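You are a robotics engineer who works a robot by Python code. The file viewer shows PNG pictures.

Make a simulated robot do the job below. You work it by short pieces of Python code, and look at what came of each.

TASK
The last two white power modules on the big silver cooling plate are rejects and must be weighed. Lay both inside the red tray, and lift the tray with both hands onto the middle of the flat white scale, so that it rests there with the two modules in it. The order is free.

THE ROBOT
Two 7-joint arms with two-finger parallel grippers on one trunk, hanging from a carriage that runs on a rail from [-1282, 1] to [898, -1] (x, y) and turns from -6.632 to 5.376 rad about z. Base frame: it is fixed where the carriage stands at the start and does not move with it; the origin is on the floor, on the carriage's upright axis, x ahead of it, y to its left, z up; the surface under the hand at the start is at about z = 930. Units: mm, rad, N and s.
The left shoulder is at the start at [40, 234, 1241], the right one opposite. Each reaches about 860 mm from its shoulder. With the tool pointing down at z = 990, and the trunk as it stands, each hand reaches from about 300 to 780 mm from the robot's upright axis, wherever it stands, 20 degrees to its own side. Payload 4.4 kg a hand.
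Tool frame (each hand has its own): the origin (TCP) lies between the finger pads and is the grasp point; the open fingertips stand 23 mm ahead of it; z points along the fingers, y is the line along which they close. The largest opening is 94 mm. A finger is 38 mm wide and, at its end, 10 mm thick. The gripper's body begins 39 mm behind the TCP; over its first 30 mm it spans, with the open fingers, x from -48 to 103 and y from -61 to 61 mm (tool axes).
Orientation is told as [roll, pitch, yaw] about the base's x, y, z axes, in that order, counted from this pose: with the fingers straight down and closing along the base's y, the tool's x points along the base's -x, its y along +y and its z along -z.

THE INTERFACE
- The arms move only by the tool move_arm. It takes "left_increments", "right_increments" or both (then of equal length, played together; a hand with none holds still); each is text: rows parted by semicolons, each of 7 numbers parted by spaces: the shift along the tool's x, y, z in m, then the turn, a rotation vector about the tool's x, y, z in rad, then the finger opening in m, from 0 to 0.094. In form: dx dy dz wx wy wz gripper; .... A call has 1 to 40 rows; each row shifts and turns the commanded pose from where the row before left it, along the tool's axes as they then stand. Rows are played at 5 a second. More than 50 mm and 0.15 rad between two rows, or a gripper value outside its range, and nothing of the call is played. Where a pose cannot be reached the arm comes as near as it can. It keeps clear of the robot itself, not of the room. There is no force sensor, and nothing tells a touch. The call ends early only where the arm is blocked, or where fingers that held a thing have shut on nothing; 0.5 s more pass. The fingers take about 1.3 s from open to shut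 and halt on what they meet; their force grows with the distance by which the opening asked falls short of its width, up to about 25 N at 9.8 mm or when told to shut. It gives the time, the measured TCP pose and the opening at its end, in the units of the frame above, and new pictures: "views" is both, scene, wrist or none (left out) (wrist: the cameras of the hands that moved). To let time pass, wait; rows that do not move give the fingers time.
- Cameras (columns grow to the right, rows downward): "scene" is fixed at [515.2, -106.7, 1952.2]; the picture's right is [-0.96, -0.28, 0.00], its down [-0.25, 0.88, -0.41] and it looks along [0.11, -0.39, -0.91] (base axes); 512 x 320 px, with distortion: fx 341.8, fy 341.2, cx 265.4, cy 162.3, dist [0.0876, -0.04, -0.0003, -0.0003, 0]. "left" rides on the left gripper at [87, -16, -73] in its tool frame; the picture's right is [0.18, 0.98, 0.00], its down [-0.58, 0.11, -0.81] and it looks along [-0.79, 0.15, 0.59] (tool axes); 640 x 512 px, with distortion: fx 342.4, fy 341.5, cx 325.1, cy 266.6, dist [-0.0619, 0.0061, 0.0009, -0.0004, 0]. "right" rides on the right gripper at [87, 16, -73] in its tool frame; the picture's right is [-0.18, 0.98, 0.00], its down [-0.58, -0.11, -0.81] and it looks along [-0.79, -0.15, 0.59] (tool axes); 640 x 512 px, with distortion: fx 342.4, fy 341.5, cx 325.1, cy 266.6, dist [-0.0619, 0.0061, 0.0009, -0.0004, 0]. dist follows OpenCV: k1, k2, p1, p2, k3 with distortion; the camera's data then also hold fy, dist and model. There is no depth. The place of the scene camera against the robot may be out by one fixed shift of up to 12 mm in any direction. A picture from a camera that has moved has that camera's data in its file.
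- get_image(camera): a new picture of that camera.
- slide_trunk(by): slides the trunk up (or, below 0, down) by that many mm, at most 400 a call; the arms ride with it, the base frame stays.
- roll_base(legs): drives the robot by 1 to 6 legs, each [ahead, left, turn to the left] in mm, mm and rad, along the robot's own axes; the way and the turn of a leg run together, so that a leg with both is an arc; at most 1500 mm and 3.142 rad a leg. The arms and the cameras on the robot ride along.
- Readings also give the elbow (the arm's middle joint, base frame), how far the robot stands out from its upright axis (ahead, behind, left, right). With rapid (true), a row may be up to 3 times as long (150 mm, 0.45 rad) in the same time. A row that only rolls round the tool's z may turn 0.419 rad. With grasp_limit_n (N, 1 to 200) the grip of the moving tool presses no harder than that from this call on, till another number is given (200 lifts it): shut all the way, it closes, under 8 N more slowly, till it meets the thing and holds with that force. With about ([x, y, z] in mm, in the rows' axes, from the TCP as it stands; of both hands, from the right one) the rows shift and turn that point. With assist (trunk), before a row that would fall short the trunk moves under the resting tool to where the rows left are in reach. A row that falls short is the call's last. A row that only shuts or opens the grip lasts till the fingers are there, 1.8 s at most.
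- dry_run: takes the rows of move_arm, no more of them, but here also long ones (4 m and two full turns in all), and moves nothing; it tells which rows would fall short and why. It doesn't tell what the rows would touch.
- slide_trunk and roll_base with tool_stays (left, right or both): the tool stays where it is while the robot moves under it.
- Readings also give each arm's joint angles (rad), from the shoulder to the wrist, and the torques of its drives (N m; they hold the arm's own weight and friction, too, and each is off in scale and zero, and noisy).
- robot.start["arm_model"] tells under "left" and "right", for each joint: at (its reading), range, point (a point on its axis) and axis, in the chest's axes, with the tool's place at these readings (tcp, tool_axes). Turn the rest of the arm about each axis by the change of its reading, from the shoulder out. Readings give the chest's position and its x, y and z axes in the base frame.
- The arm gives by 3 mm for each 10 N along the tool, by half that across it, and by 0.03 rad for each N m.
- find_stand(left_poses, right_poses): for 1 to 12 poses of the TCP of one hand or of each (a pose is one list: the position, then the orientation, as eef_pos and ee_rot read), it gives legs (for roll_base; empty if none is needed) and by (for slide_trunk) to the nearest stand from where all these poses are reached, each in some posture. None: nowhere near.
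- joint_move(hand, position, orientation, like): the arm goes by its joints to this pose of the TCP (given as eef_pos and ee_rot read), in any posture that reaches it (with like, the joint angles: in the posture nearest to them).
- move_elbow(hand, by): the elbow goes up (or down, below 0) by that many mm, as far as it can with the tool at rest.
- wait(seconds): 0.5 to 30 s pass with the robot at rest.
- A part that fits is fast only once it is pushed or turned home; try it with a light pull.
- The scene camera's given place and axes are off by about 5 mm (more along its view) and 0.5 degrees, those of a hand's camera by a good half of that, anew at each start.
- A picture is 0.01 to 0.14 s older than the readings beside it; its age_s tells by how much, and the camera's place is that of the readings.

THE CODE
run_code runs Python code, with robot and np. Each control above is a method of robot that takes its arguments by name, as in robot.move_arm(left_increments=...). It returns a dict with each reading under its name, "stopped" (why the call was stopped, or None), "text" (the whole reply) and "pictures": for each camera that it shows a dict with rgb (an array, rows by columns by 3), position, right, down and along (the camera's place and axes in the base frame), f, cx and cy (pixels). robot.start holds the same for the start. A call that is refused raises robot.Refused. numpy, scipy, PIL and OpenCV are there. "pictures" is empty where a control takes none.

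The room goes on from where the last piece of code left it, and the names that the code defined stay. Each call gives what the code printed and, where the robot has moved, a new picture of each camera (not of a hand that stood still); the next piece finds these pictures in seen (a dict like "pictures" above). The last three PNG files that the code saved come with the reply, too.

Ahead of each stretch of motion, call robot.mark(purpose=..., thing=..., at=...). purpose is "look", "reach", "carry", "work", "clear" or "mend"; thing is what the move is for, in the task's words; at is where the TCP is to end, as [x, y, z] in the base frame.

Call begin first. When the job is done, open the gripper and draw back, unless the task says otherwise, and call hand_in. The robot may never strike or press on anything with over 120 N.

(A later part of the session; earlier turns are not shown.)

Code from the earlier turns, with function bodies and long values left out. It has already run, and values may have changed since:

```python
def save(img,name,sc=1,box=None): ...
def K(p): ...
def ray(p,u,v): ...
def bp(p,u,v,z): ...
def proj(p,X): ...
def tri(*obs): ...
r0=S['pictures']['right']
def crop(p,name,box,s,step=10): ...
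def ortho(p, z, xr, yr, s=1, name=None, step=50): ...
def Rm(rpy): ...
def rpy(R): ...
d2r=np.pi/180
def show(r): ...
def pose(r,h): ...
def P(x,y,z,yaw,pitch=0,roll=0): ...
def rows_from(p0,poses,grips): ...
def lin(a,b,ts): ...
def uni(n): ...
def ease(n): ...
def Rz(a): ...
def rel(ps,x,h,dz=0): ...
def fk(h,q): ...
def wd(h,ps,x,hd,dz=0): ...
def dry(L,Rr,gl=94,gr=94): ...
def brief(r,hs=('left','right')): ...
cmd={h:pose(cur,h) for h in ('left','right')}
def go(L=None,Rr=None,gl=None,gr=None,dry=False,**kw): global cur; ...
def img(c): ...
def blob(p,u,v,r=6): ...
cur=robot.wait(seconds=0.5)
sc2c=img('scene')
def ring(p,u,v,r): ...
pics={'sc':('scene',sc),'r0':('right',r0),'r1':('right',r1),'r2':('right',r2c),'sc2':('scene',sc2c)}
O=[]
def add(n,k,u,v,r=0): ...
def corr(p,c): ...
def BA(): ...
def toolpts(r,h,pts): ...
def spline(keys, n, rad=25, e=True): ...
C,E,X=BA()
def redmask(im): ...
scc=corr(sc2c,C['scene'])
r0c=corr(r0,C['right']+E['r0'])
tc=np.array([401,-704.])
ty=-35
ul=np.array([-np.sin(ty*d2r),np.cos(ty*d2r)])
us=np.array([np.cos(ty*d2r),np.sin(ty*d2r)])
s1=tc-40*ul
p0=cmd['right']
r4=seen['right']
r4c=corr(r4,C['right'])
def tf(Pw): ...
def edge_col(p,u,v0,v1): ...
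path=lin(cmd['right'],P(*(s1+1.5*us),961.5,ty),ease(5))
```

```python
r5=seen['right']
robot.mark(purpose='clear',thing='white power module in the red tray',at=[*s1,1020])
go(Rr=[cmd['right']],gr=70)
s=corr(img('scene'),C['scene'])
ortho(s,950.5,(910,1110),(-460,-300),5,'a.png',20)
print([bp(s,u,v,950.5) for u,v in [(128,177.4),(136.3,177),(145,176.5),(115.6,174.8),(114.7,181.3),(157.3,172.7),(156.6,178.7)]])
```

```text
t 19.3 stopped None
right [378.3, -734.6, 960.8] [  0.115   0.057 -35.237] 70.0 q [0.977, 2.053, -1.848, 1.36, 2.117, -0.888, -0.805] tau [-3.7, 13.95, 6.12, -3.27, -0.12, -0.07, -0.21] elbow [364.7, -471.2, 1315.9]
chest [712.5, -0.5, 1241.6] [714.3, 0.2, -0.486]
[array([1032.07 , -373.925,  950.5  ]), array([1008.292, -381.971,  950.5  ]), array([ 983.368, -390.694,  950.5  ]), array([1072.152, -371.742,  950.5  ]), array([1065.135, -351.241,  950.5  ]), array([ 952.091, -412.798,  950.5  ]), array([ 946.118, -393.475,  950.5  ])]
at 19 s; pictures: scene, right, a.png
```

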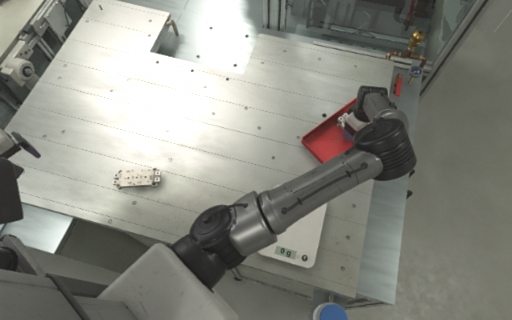

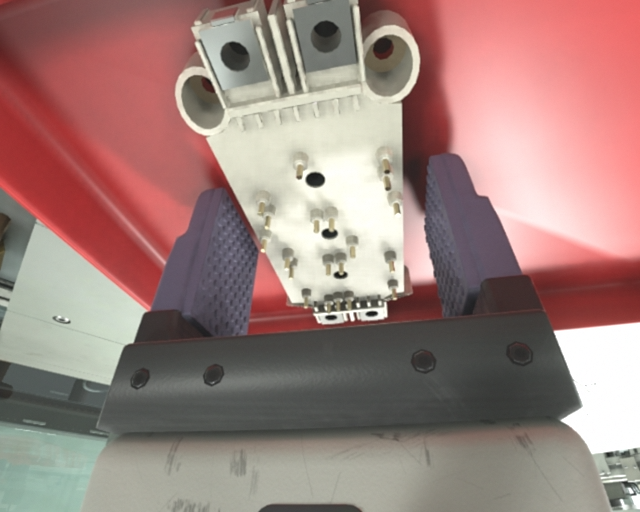

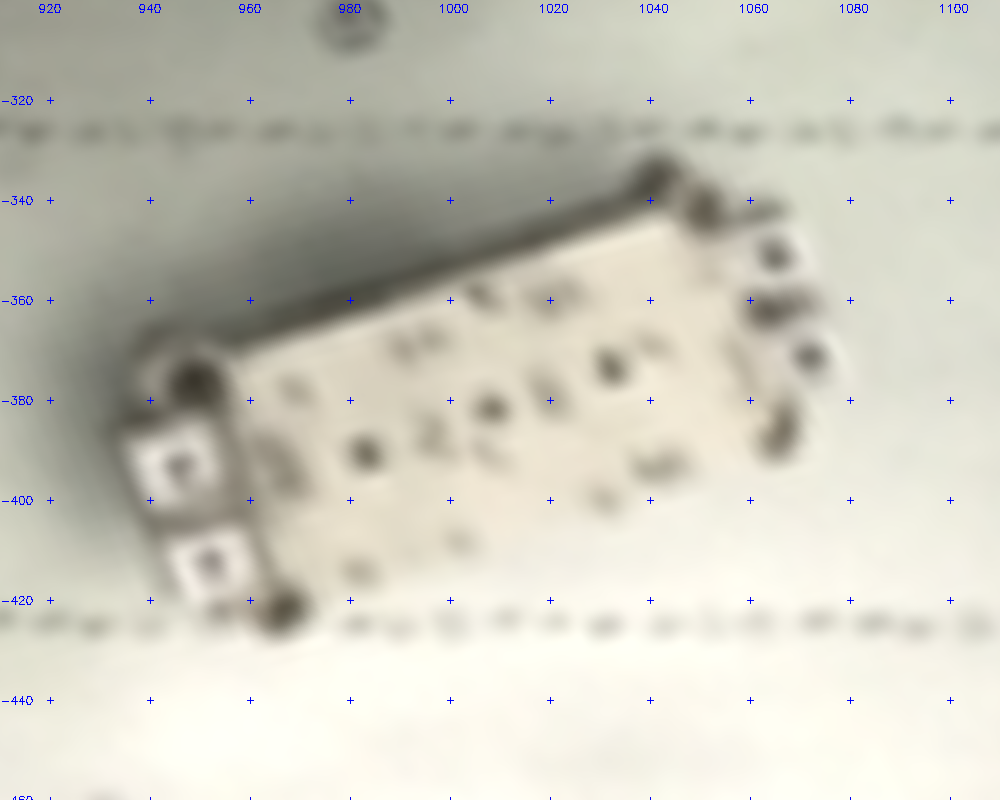

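```python
p0=cmd['right']
path=spline([p0,(p0[0]+[0,0,68],p0[1]),P(740,-600,1030,-8),P(1008.6,-382.2,1022,19.2),P(1008.6,-382.2,996,19.2)],24,rad=[34,150,24])
g=[70]*5+[80]*19
r=go(Rr=path,gr=g,dry=True)
if r['text'].startswith('every'):
    robot.mark(purpose='reach',thing='second white power module',at=[1009,-382,959])
    go(Rr=path,gr=g)
    r6=img('right');ortho(corr(r6,C['right']),950.5,(910,1110),(-460,-300),5,'a.png',20)
```

```text
every row is in reach
t 24.5 stopped None
right [1009.3, -380.3, 999.4] [ 0.286 -0.057 18.85 ] 80.2 q [1.037, 0.805, -1.15, 2.086, 1.264, -1.758, 0.36] tau [16.17, 3.48, 8.41, 3.32, -0.26, 0.11, -0.2] elbow [738.8, -559.8, 1109.1]
chest [712.4, -0.3, 1239.8] [714.3, 0.2, -0.486]
at 24 s; pictures: scene, right, a.png
```

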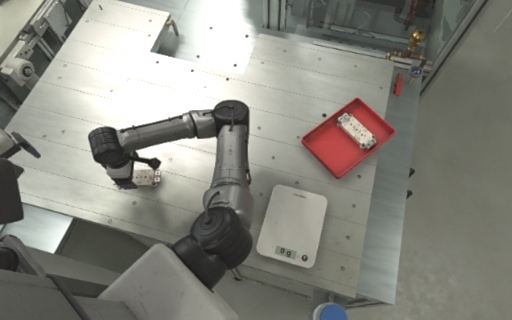

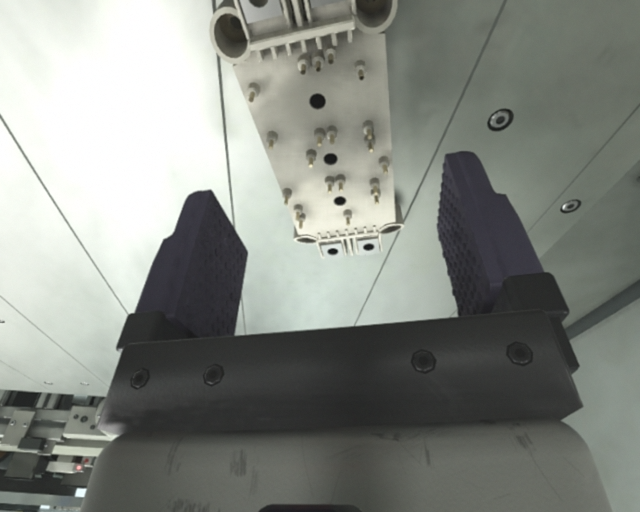

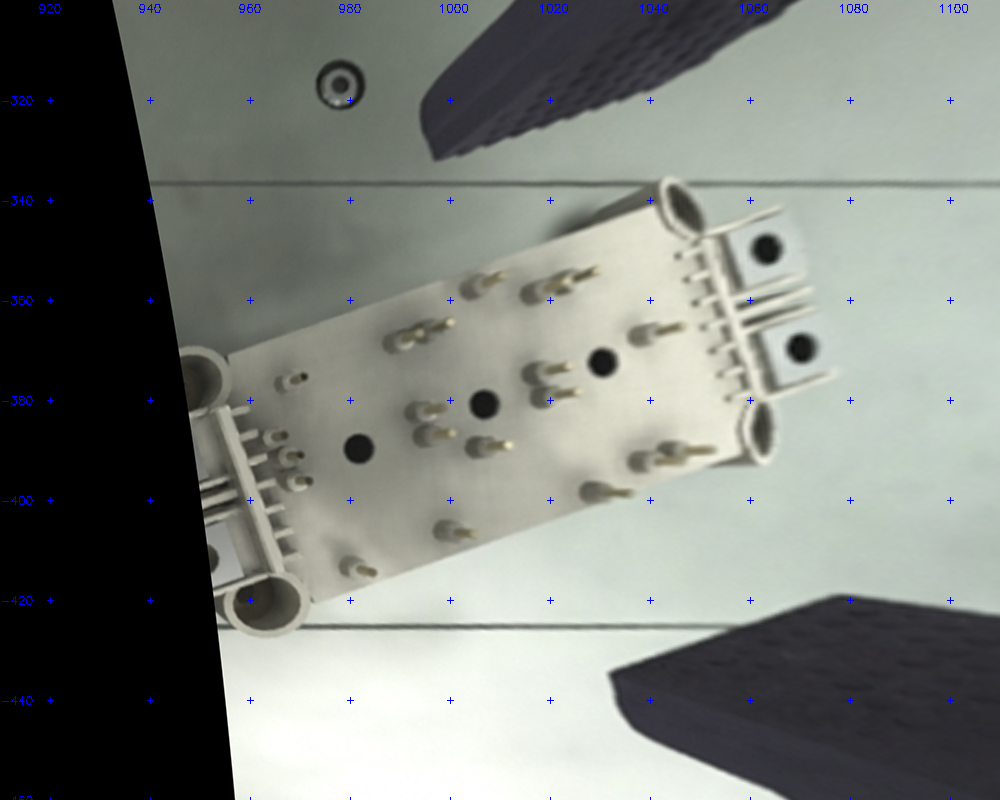

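```python
path=lin(cmd['right'],P(1007,-382,957,19.5),ease(4))
go(Rr=path,gr=80)
r7=img('right');c7=corr(r7,C['right'])
u,v=proj(c7,[981.7,-389.6,950.5])[0];h1=bp(c7,*blob(r7,u,v,14),950.5);print(h1)
if np.linalg.norm(h1[:2]-[981.7,-389.6])<4 and r7['rgb'][int(v)-4:int(v)+5,int(u)-4:int(u)+5].min()<60 and cur['right_eef_pos'][2]<962.5:
    go(Rr=[cmd['right']],gr=0)
s=corr(img('scene'),C['scene']);ortho(s,955,(230,590),(-890,-520),3,'a.png',20);
```

```text
t 25.7 stopped None
right [1006.9, -382.0, 959.6] [ 0.229 -0.115 19.251] 80.2 q [0.974, 0.805, -1.185, 2.053, 1.187, -1.693, 0.321] tau [15.81, 4.14, 8.35, 4.34, -0.27, 0.06, -0.05] elbow [732.5, -561.7, 1093.6]
chest [712.3, -0.3, 1239.8] [714.3, 0.2, -0.486]
[ 981.067 -389.578  950.5  ]
t 27.2 stopped None
right [1006.9, -381.8, 959.5] [ 0.229 -0.115 19.251] 52.1 q [0.974, 0.805, -1.185, 2.053, 1.187, -1.693, 0.321] tau [16.25, 4.02, 8.76, 4.15, -0.21, 0.08, -0.14] elbow [732.5, -561.7, 1093.6]
chest [712.3, -0.4, 1239.8] [714.3, 0.2, -0.486]
at 27 s; pictures: scene, right, a.png
```

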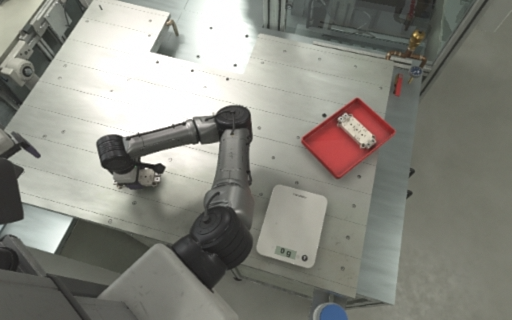

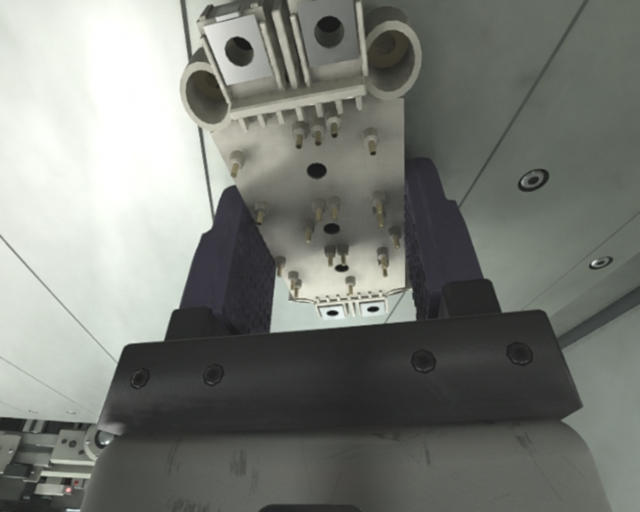

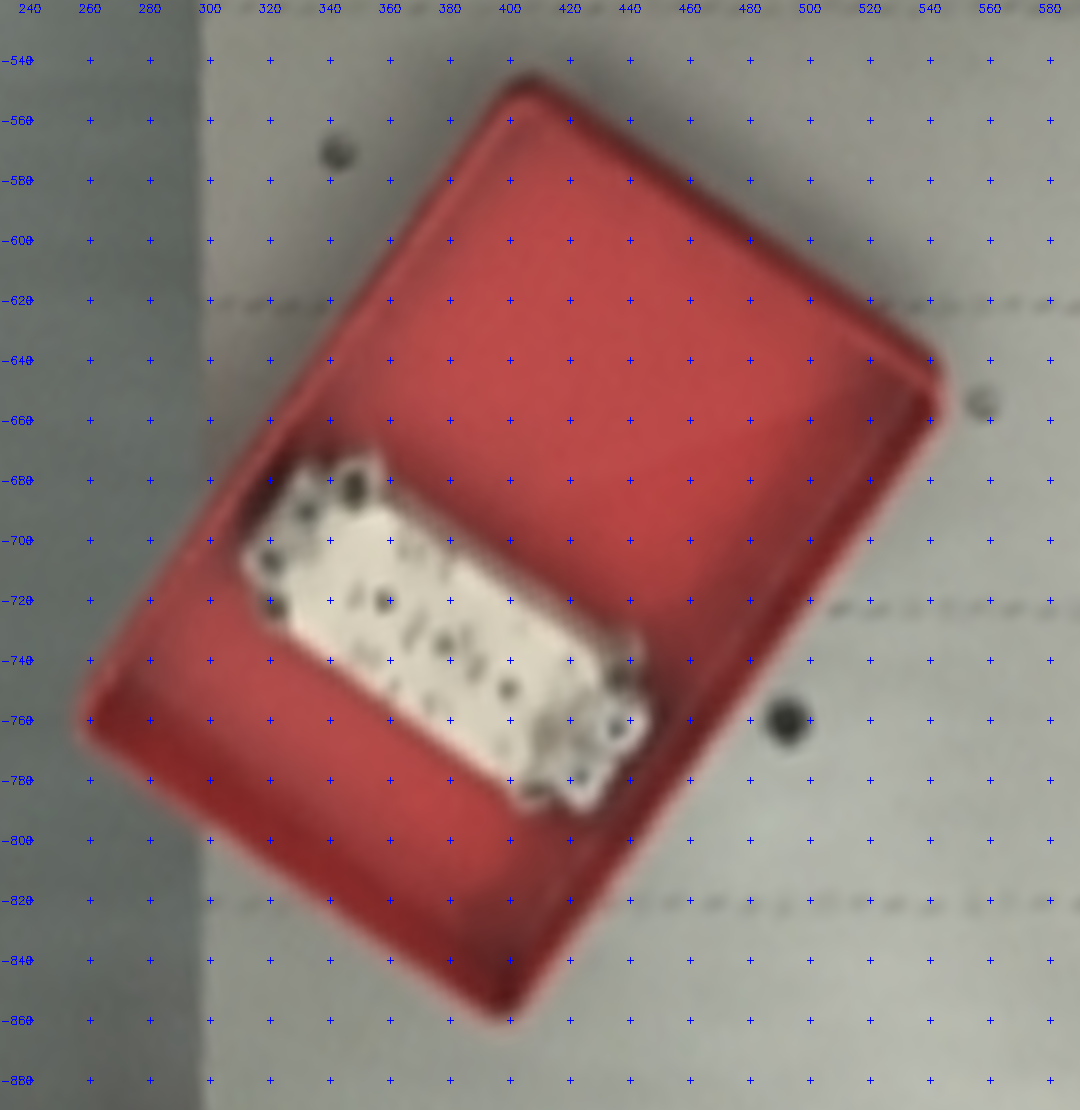

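```python
s2=tc+42*ul+1*us
p0=cmd['right']
path=spline([p0,(p0[0]+[0,0,70],p0[1]),P(740,-580,1028,-8),P(*s2,1026,ty),P(*s2,998,ty)],22,rad=[45,150,28])
r=go(Rr=path,gr=0,dry=True)
if r['text'].startswith('every'):
    robot.mark(purpose='carry',thing='second white power module into the red tray',at=[*s2,962])
    go(Rr=path,gr=0)
    r8=img('right');ortho(corr(r8,C['right']),961.5,(230,590),(-890,-520),3,'a.png',20);print(tf(cur['right_eef_pos']))
```

```text
every row is in reach
t 32.0 stopped None
right [424.6, -668.2, 999.2] [  0.401   0.    -35.351] 52.1 q [0.974, 2.239, -1.728, 1.745, 1.894, -0.911, -0.51] tau [-5.27, 13.14, 8.15, -2.22, -0.27, 0.01, -0.11] elbow [337.6, -422.2, 1352.3]
chest [712.4, -0.1, 1240.2] [714.3, 0.2, -0.486]
[[-1.202 42.862]]
at 32 s; pictures: scene, right, a.png
```

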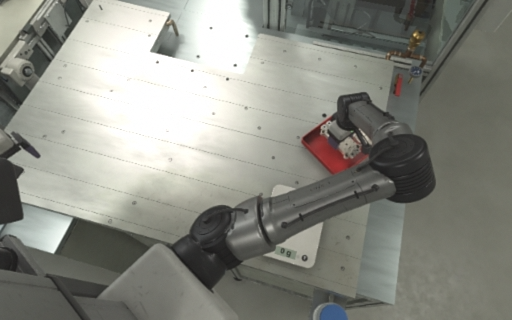

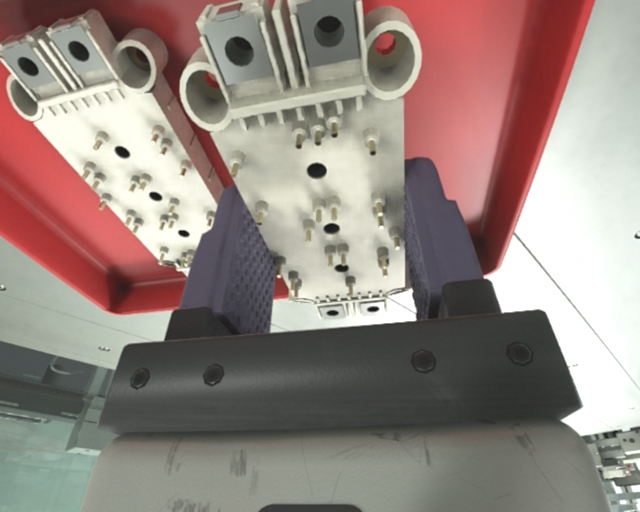

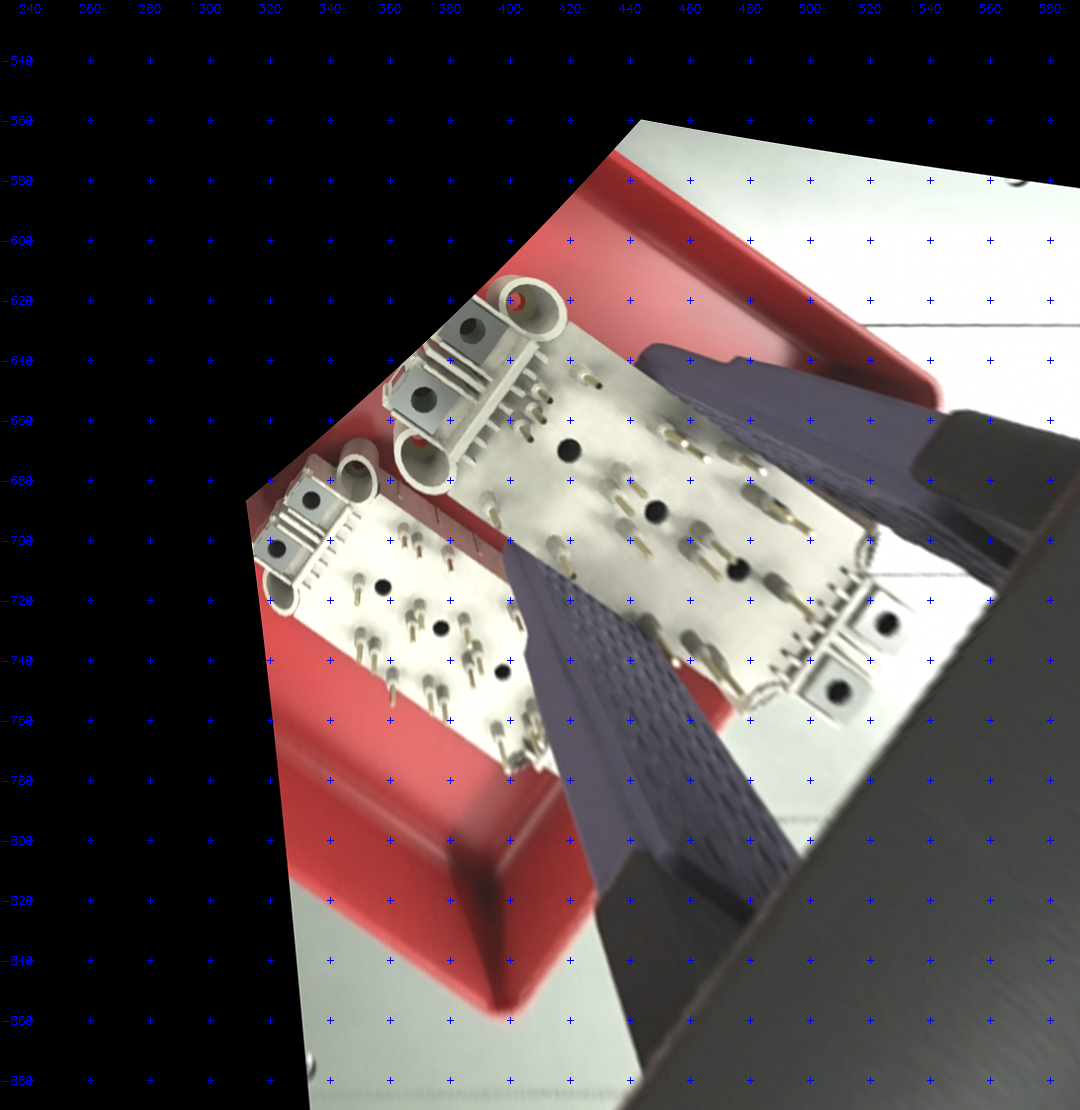

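```python
path=lin(cmd['right'],P(*(s2+1*us),961.5,ty),ease(5))
go(Rr=path,gr=0)
if cur['right_eef_pos'][2]<965:
    robot.mark(purpose='clear',thing='second white power module in the red tray',at=[*s2,1020])
    go(Rr=[cmd['right']],gr=65)
c8=corr(r8,C['right'])
def edge_row(p,v,u0,u1):
    m=redmask(p['rgb'])[v];s=1 if u1>u0 else -1
    for u in range(u0,u1,s):
        if m[u]>0.12: return u-s*0.5,v
print(tf([bp(c8,*edge_row(r8,v,639,400),961.5) for v in (5,60,120,180,240)]).T)
print(tf([bp(c8,*edge_col(r8,u,340,200),961.5) for u in (5,30,60,90,140,160)]).T)
```

```text
t 33.3 stopped None
right [424.9, -670.5, 962.7] [  0.401  -0.057 -35.351] 52.1 q [1.012, 2.185, -1.817, 1.717, 1.864, -0.848, -0.496] tau [-5.31, 11.73, 7.27, -2.07, -0.21, -0.1, -0.2] elbow [339.2, -434.1, 1337.8]
chest [711.7, -1.6, 1240.5] [714.3, 0.2, -0.486]
t 34.1 stopped None
right [424.7, -670.4, 962.6] [  0.286   0.    -35.294] 65.0 q [1.012, 2.185, -1.817, 1.719, 1.862, -0.846, -0.496] tau [-4.88, 10.98, 6.68, -1.88, -0.09, -0.02, -0.18] elbow [339.2, -434.1, 1337.8]
chest [711.6, -1.6, 1240.5] [714.3, 0.2, -0.486]
[[-48.25  -32.565 -11.038  17.56   57.787]
 [129.444 129.142 128.87  128.839 128.137]]
[[   4.264   20.239   42.664   68.19    89.426   89.519]
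 [-132.022 -131.794 -132.05  -131.644 -107.832  -92.02 ]]
at 34 s; pictures: scene, right
```

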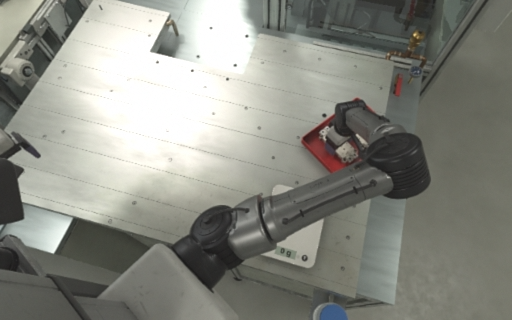

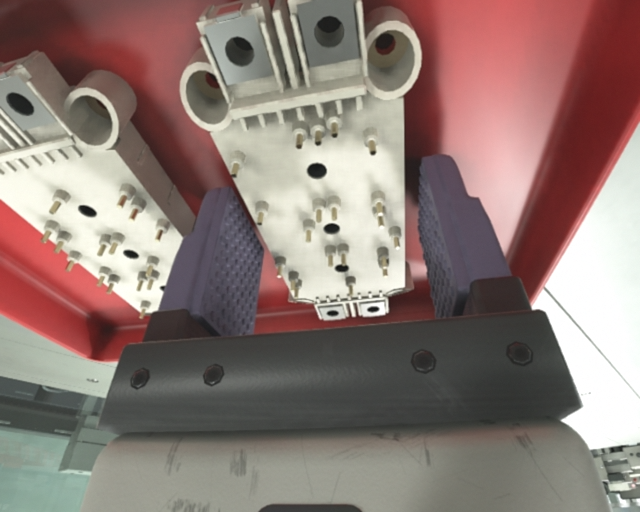

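```python
gR=tc-128.5*ul-2.5*us;gL=tc+126.5*ul-2.5*us
def j2m(ps,x,hd,dz=0):
    p,R=rel(ps,x,hd,dz);w=p-162*R[:,2]-np.array([40,234.4,1241]);d=np.linalg.norm(w)
    if d>702: return -99
    return np.degrees(np.arcsin(w[1]/d)+np.arccos((376**2+d*d-327**2)/(2*376*d)))+4.6+23
for tilt in (-10,-13,-16):
  best=[]
  for x in range(220,420,10):
    for hd in np.arange(-72,-54,1.):
        L=P(*gL,966,ty,tilt);Rr=P(*gR,966,ty,tilt)
        a,b,c=wd('left',L,x,hd),wd('right',Rr,x,hd),j2m(L,x,hd)
        best.append((min(700-a,700-b,c*3),x,hd,a,b,round(c,1)))
  print(tilt,sorted(best)[-3:])
tilt=-13
p0=cmd['right']
pathR=spline([p0,(p0[0]+[0,0,58],p0[1]),P(*gR,1020,ty,tilt)],11,rad=[22])
go(Rr=pathR,gr=65,dry=True);
```

```text
-10 [(np.float64(20.1942865692748), 350, np.float64(-64.0), 673, 679, np.float64(6.7)), (np.float64(20.43413623685999), 290, np.float64(-60.0), 678, 679, np.float64(6.8)), (np.float64(21.007313156638354), 320, np.float64(-62.0), 675, 678, np.float64(7.0))]
-13 [(24, 320, np.float64(-63.0), 668, 676, np.float64(9.0)), (np.float64(24.52220868539751), 340, np.float64(-64.0), 668, 675, np.float64(8.2)), (25, 310, np.float64(-62.0), 670, 675, np.float64(8.5))]
-16 [(np.float64(27.93754607390313), 290, np.float64(-61.0), 668, 671, np.float64(9.3)), (28, 300, np.float64(-62.0), 665, 672, np.float64(9.9)), (28, 330, np.float64(-64.0), 663, 672, np.float64(9.5))]
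every row is in reach
at 34 s; pictures: scene
```

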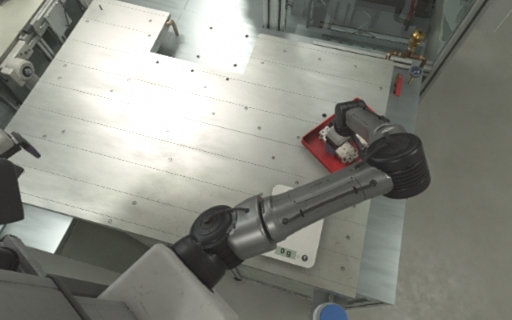

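```python
tilt=-11
p0=cmd['right']
pathR=spline([p0,(p0[0]+[0,0,58],p0[1]),P(*gR,1016,ty,tilt)],11,rad=[22])
robot.mark(purpose='reach',thing='red tray',at=[*gR,965])
go(Rr=pathR,gr=[65]*5+[36]*6);
```

```text
t 36.7 stopped None
right [322.8, -804.3, 1016.0] [  0.172 -10.829 -35.466] 36.2 q [1.325, 1.997, -1.852, 0.88, 2.166, -1.176, -1.129] tau [-5.52, 6.87, 6.67, -2.42, -0.18, 0.16, -0.11] elbow [359.5, -477.4, 1262.3]
chest [711.6, -1.7, 1240.5] [714.3, 0.2, -0.486]
at 37 s; pictures: scene, right
```

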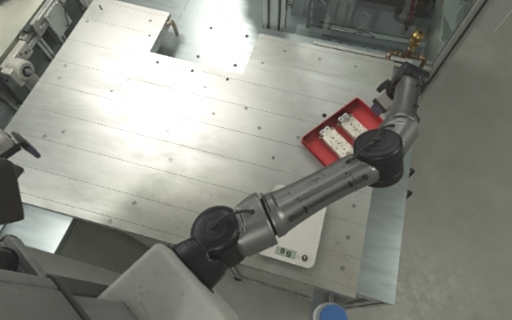

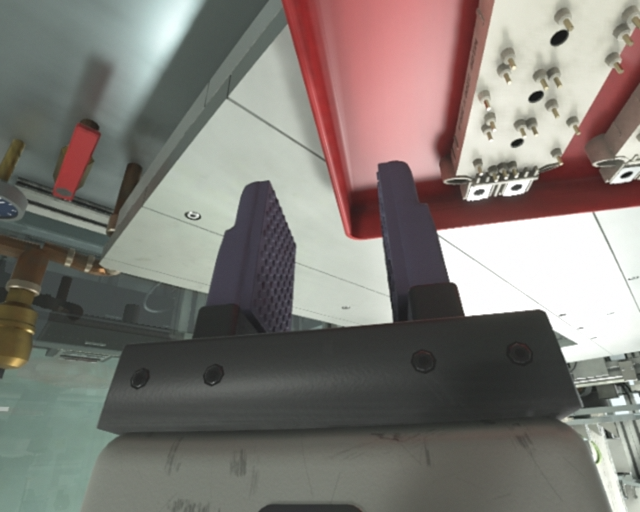

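```python
x0,_,h0=cur['robot x, y, heading'];dx=325-x0
robot.mark(purpose='reach',thing='red tray',at=[*gL,965])
cur=robot.roll_base(legs=[[dx*np.cos(h0),-dx*np.sin(h0),0],[0,0,-63*d2r-h0]],tool_stays='right');show(cur)
```

```text
time: 49.9
left_eef_pos: [552.2, -478.3, 1206.5]
left_ee_rot: [0.0, 0.0, -1.097]
left_gripper_width: 94.3
left_joint angles: [1.513, 0.133, -1.114, 1.461, 1.456, -2.011, 1.29]
left_joint torques: [23.17, 0.24, 7.67, 2.2, 0.06, -0.04, -0.07]
left_elbow: [745.8, -253.9, 1234.2]
right_eef_pos: [317.3, -803.3, 1015.0]
right_ee_rot: [0.003, -0.189, -0.626]
right_gripper_width: 36.2
right_joint angles: [1.353, 0.607, -1.265, 0.827, 1.375, -1.4, -0.284]
right_joint torques: [24.44, 2.09, 6.83, 2.22, -0.23, 0.2, -0.18]
right_elbow: [118.6, -512.9, 1180.0]
trunk travel left (down, up): [-378.0, 392.0]
robot x, y, heading: [328.8, 3.6, -1.094]
stands out: [753.0, 94.0, 331.0, 497.0]
chest position: [328.3, -0.3, 1240.7]
chest axes: [[0.4566, -0.8897, 0.0], [0.8897, 0.4566, 0.0], [0.0, 0.0, 1.0]]
at 50 s; pictures: scene, right, left
```

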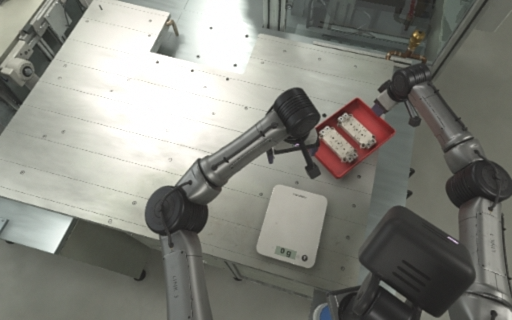

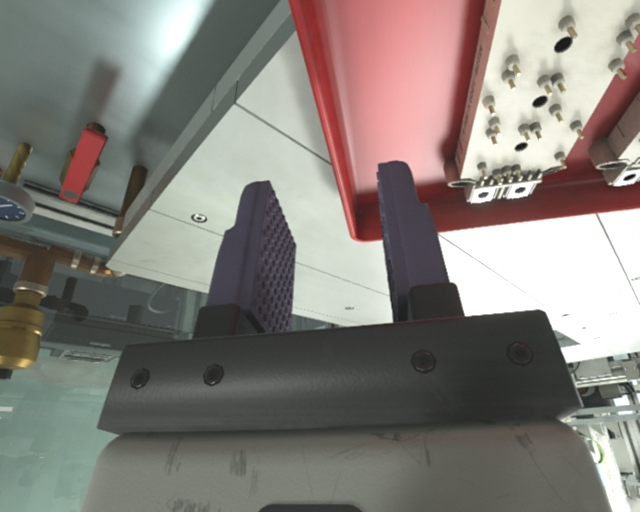

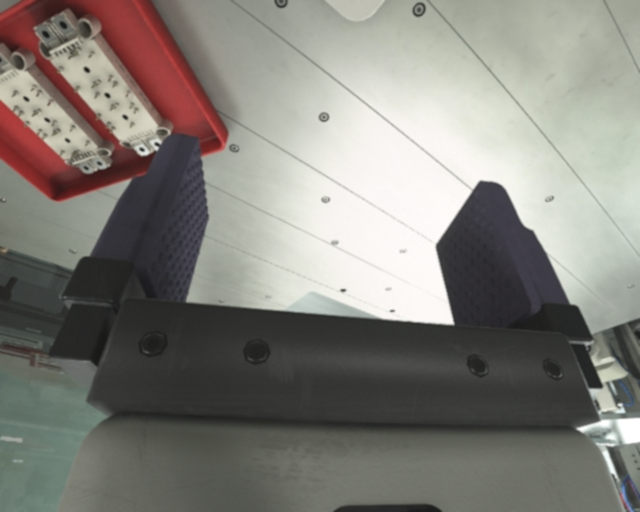

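```python
l1=seen['left'];r9=seen['right'];pics['l1']=('left',l1)
add('p2','l1',418.5,9.5,9);add('p3','l1',324,117,8);add('p4','l1',334.5,242,6);add('p6','l1',343,290,4);add('p10','l1',549.5,198.5,7);add('p7','l1',392,311,3)
C,E,X=BA()
c9=corr(r9,C['right'])
print(tf([bp(c9,*edge_row(r9,v,250,400),962) for v in (5,60,120,180,220)]).T, tf(cur['right_eef_pos']))
print(tf([bp(c9,*edge_col(r9,u,270,200),962) for u in (450,500,560,620)]).T)
cl=corr(l1,C['left'])
print(tf([bp(cl,*edge_col(l1,u,215,100),962) for u in (5,20,35,70,100,130)]).T)
cmd={h:pose(cur,h) for h in ('left','right')}
def hands(c,yaw,z):
    l=np.array([-np.sin(yaw*d2r),np.cos(yaw*d2r)]);s=np.array([np.cos(yaw*d2r),np.sin(yaw*d2r)])
    return P(*(c+126.5*l-2.5*s),z,yaw,tilt),P(*(c-128.5*l-2.5*s),z,yaw,tilt)
fc=np.array([504,-382.])
seq=[hands(tc,ty,1010),hands(tc,ty,965),hands(tc,ty,1020)]+[hands(tc+(fc-tc)*t,ty+(-90-ty)*t,1020) for t in uni(8)]+[hands(fc,-90,985),hands(fc,-90,1080)]
go([s[0] for s in seq],[s[1] for s in seq],36,36,dry=True)
ortho(corr(r0,C['right']+E['r0']),X['T'][2],(400,620),(-500,-240),4,'a.png',20);print(X['T'])
crop(r0,'b.png',(540,0,640,110),9)
```

```text
plate z 934.7459663744806 +- 3.189254771669292 rms 5.796328704915918
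{'scene': array([-3.881, -2.03 ,  2.413, -0.384,  4.333, 19.874]), 'right': array([ 0.835,  3.415, -2.314, -2.335, -2.502,  4.106]), 'left': array([-20.941, -15.351,  -2.239, -83.241, 116.13 , -31.486])}
{'r0': array([ 1.022,  1.01 ,  1.524, -1.509,  1.096, -0.812]), 'r1': array([-4.321,  0.873, -2.208,  1.066, -1.82 ,  0.14 ]), 'r2': array([ 0.138, -0.128,  0.051, -0.273, -0.184,  1.454]), 'r3': array([ 1.111, -1.042, -0.021,  0.301,  0.377, -0.15 ]), 'l1': array([-1.128, -1.106, -0.235, -1.207,  1.21 , -1.17 ])}
[[ -55.568  -37.395  -10.635   28.501   66.945]
 [-129.01  -129.381 -129.58  -129.793 -129.754]] [[ -11.607 -129.35 ]]
[[ 97.054  96.407  97.366  98.173]
 [-64.791 -32.902   5.114  42.963]]
[[  74.41    95.111  116.091  143.84   138.318  132.964]
 [-110.687 -111.744 -111.475  -84.727  -34.657   11.96 ]]
every row is in reach
[ 456.297 -280.993  954.697]
at 50 s; pictures: scene, a.png, b.png
```

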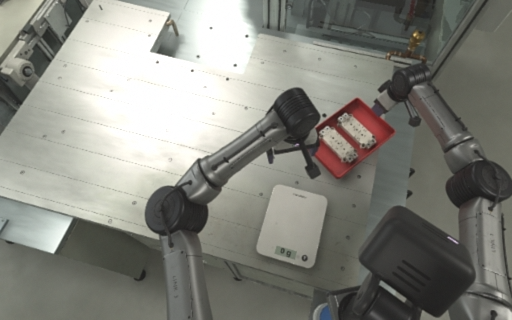

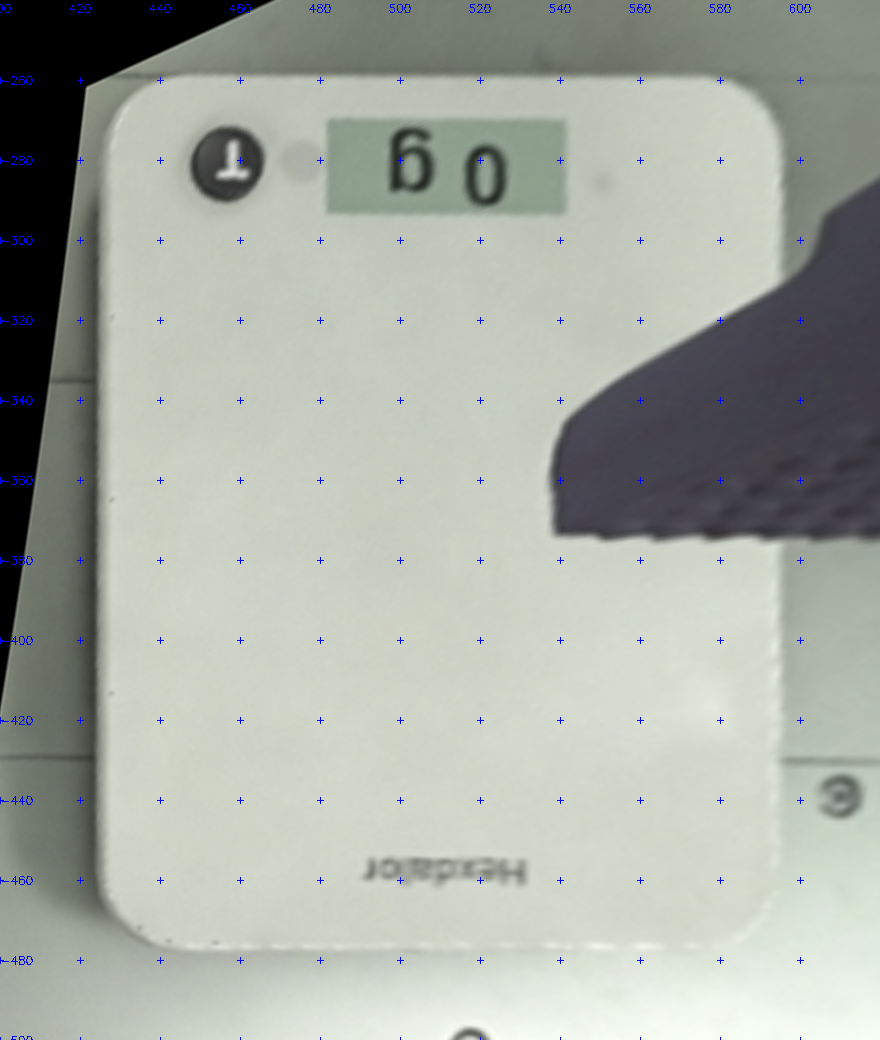

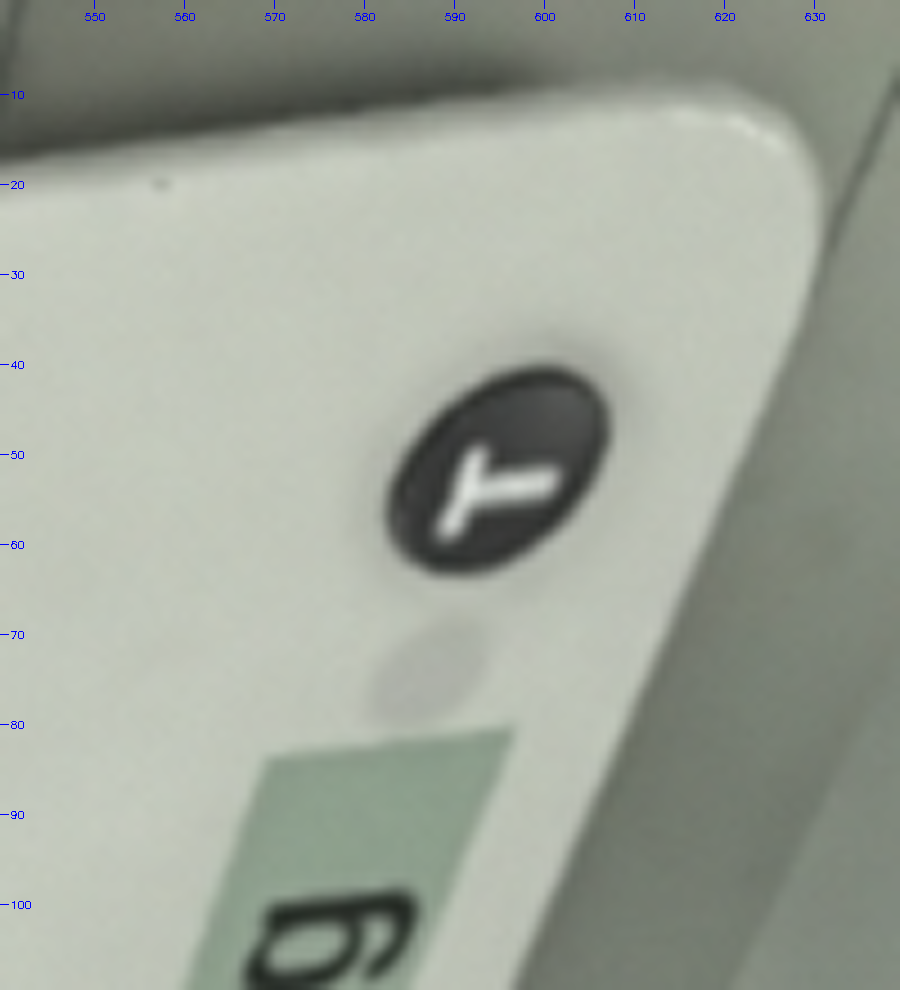

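```python
O[:]=[o for o in O if o[1]!='l1']
C,E,X=BA()
for n in X:
    if n[0]=='p': print(n,proj(l1,X[n])[0])
```

```text
plate z 932.9424786046661 +- 2.597669010710875 rms 0.19069656516392036
{'scene': array([ 5.664, -2.307,  2.188, -2.584, -0.194,  6.932]), 'right': array([-1.231, -1.008, -3.742, -1.929, -0.967, -0.573]), 'left': array([ 0.,  0.,  0., -0.,  0., -0.])}
{'r0': array([ 0.042, -0.107,  0.286,  0.089, -0.005,  0.127]), 'r1': array([-0.599,  0.353, -0.354, -0.051,  0.016, -1.65 ]), 'r2': array([-0.097,  0.209, -0.273, -0.548, -0.363,  1.606]), 'r3': array([ 0.34 , -0.739, -0.017,  0.239,  0.216, -0.178]), 'l1': array([-0.,  0.,  0.,  0., -0.,  0.])}
p1 [276.936   3.853]
p10 [546.355 202.159]
p11 [264.781 299.447]
p2 [415.193  12.941]
p3 [320.296 120.386]
p4 [399.736 253.804]
p5 [385.45  291.498]
p6 [389.472 313.336]
p7 [430.088 330.289]
p8 [340.032 292.75 ]
p9 [331.386 245.062]
at 50 s; pictures: none, as the robot has not moved
```

```python
add('p2','l1',418.5,9.5,9);add('p3','l1',324,117,8);add('p9','l1',334.5,242,5);add('p8','l1',343,290,4);add('p10','l1',549.5,198.5,7);add('p6','l1',392,311,3);add('p4','l1',402.5,251,5)
C,E,X=BA()
c9=corr(r9,C['right'])
print(tf([bp(c9,*edge_row(r9,v,250,400),962) for v in (5,60,120,180,220)]).T, tf(cur['right_eef_pos']))
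print(tf([bp(c9,*edge_col(r9,u,270,200),962) for u in (450,500,560,620)]).T)
cl=corr(l1,C['left'])
print(tf([bp(cl,*edge_col(l1,u,215,100),962) for u in (5,20,35,70,100,130)]).T)
print(tf([bp(cl,*edge_row(l1,v,260,100),962) for v in (5,40,80,115)]).T)
ortho(corr(r0,C['right']+E['r0']),X['T'][2]-1,(400,620),(-500,-240),4,'a.png',20);print(X['T'])
ortho(cl,962,(300,620),(-890,-440),2.5,'b.png',20);
```

```text
plate z 931.493820232314 +- 2.1740513270046695 rms 0.18400882330877313
{'scene': array([ 5.547, -1.805,  2.646, -2.96 , -0.259,  6.905]), 'right': array([-1.127, -2.055, -3.051, -1.361, -0.379, -0.357]), 'left': array([-1.9  ,  0.921, -0.477, -3.542, -2.954,  1.859])}
{'r0': array([ 0.095, -0.071,  0.41 ,  0.052,  0.03 ,  0.285]), 'r1': array([-0.56 ,  0.491, -0.246, -0.072,  0.107, -1.785]), 'r2': array([-0.172, -0.001, -0.37 , -0.455, -0.41 ,  1.547]), 'r3': array([ 0.35 , -0.957, -0.096,  0.282,  0.216, -0.175]), 'l1': array([-0.439,  0.226, -0.053, -0.461, -0.393,  0.256])}
[[ -61.171  -43.759  -18.135   19.309   56.052]
 [-129.584 -129.869 -129.955 -130.006 -129.818]] [[ -11.607 -129.35 ]]
[[ 84.244  83.354  83.938  84.38 ]
 [-67.6   -37.193  -1.001  34.961]]
[[  18.395   38.434   58.651   87.721   87.629   87.344]
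 [-126.363 -127.449 -127.154  -99.786  -48.758   -1.429]]
[[-49.71  -22.076  14.123  50.663]
 [142.313 142.457 142.634 141.853]]
[ 448.615 -283.49   950.681]
at 50 s; pictures: a.png, b.png
```

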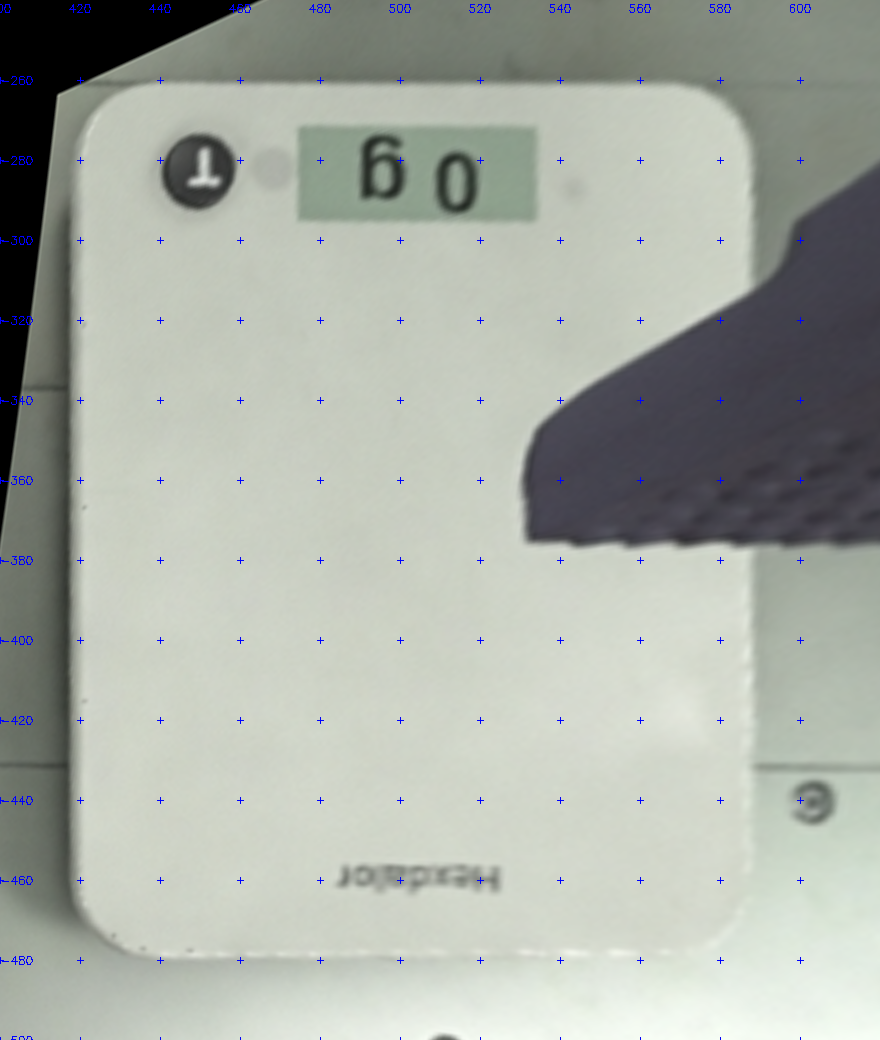

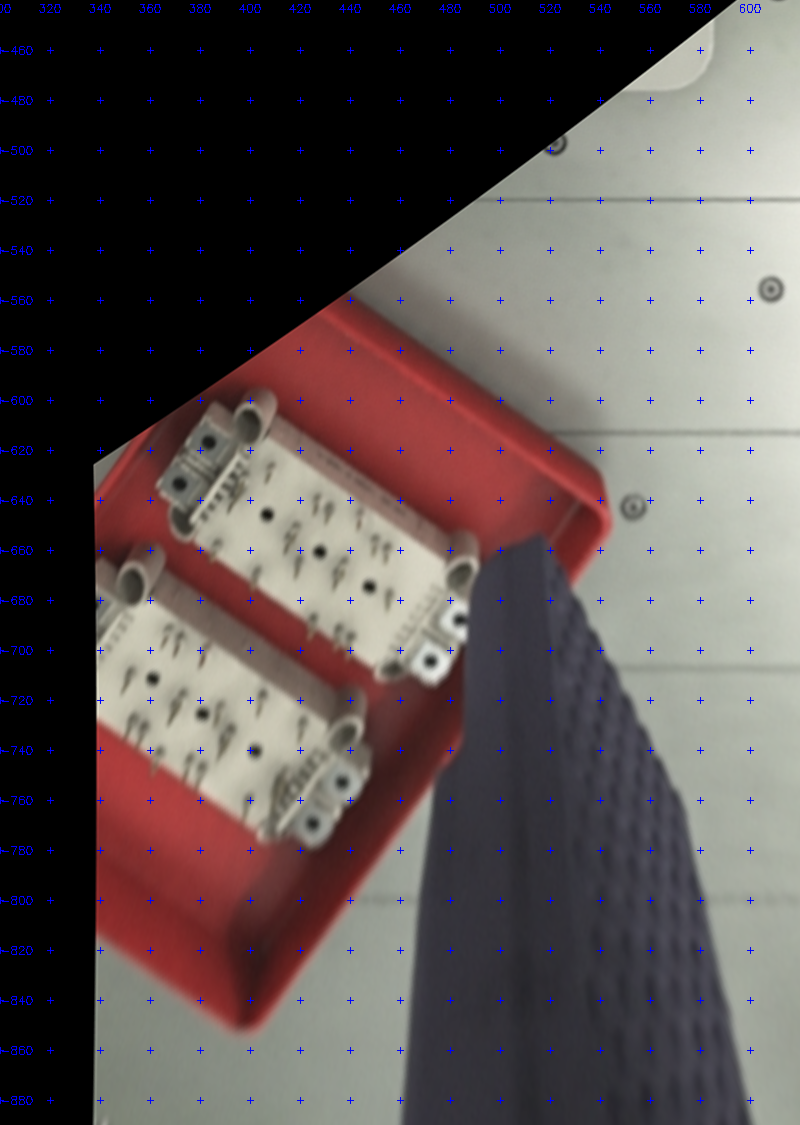

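```python
pathL=spline([cmd['left'],P(*gL,1050,ty,tilt),P(*gL,1008,ty,tilt)],12,rad=[40])
robot.mark(purpose='reach',thing='red tray',at=[*gL,965])
go(L=pathL,gl=36)
l2=img('left');r10=img('right');cl=corr(l2,C['left']);c9=corr(r10,C['right'])
print(tf([bp(cl,*edge_row(l2,v,400,200),962) for v in (5,40,80,115,160,200)]).T,tf(cur['left_eef_pos']))
print(tf([bp(c9,*edge_row(r10,v,250,400),962) for v in (5,60,120,180,220)]).T, tf(cur['right_eef_pos']))
ortho(cl,962,(380,580),(-740,-520),4,'b.png',20);
```

```text
t 52.7 stopped None
left [471.9, -601.0, 1007.6] [  0.057 -10.772 -34.836] 35.6 q [1.412, -0.26, -1.518, 0.815, 1.208, -1.534, 1.567] tau [23.9, -1.12, 5.73, 2.93, -0.13, -0.03, -0.06] elbow [601.9, -297.4, 1184.7]
chest [330.0, -0.4, 1238.9] [328.8, 3.6, -1.094]
[[-54.825 -44.918 -31.261 -16.732   7.427  36.433]
 [130.25  130.353 130.028 130.112 129.465 129.742]] [[ -1.    125.039]]
[[ -60.945  -43.453  -17.805   19.67    56.297]
 [-129.732 -129.733 -129.815 -129.861 -130.237]] [[ -11.361 -129.178]]
at 53 s; pictures: scene, left, b.png
```

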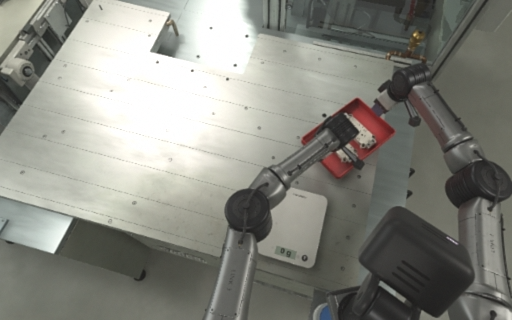

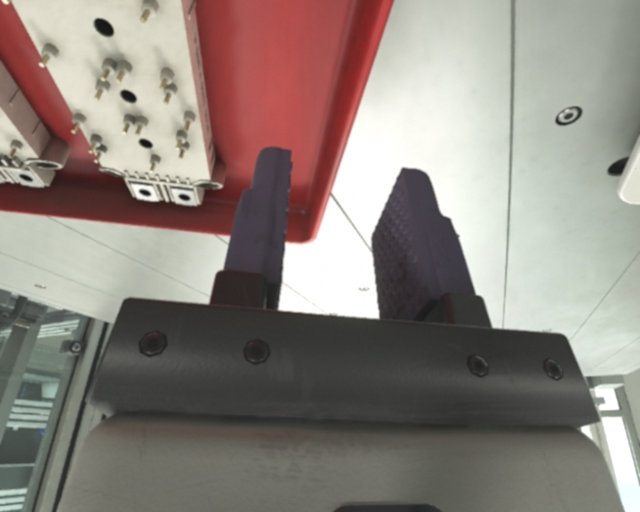

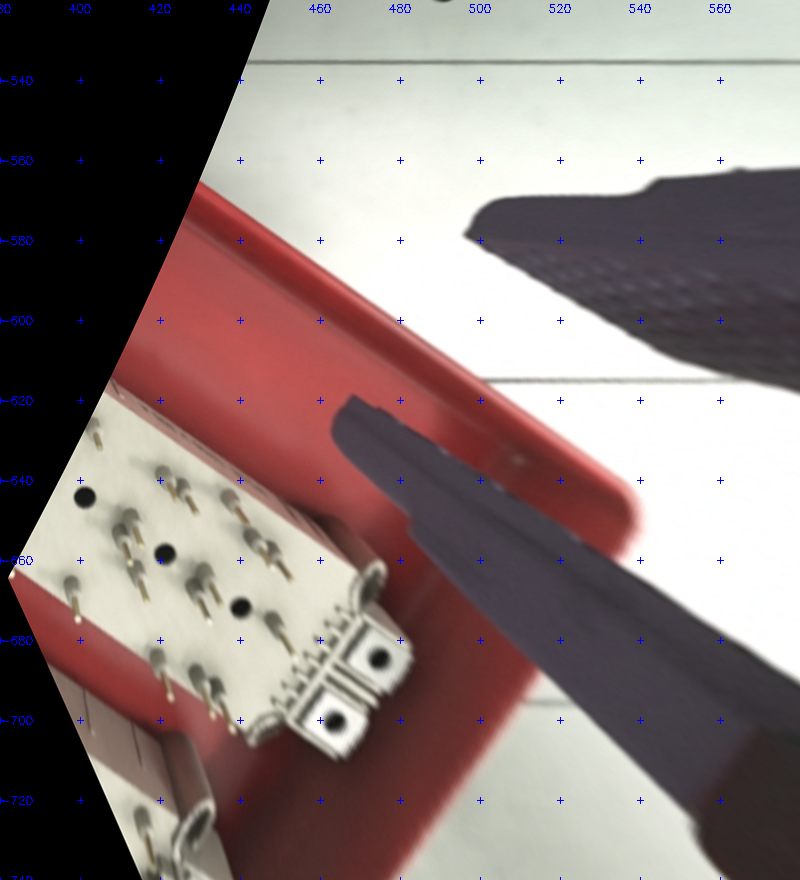

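```python
cmd={h:pose(cur,h) for h in ('left','right')}
gR=tc-127.5*ul-3*us;gL=tc+127.3*ul-3*us
go(lin(cmd['left'],P(*gL,964.5,-35.2,tilt),ease(6)),lin(cmd['right'],P(*gR,964.5,-35.2,tilt),ease(6)),28,28)
print(tf(cur['left_eef_pos']),tf(cur['right_eef_pos']))
```

```text
t 54.3 stopped None
left [470.7, -595.0, 964.9] [ -0.172 -11.115 -35.351] 27.6 q [1.342, -0.248, -1.545, 0.826, 1.155, -1.477, 1.578] tau [23.57, -1.94, 5.51, 2.69, -0.24, 0.04, -0.09] elbow [606.1, -292.2, 1159.3]
right [325.7, -807.3, 964.2] [  0.286 -10.829 -35.351] 28.3 q [1.29, 0.548, -1.251, 0.719, 1.354, -1.325, -0.347] tau [24.57, 2.98, 6.38, 2.94, -0.16, 0.18, -0.09] elbow [138.5, -509.3, 1154.5]
chest [330.0, -0.5, 1238.9] [328.8, 3.6, -1.094]
[[ -5.425 129.266]] [[  -2.432 -127.809]]
at 54 s; pictures: scene, right, left
```

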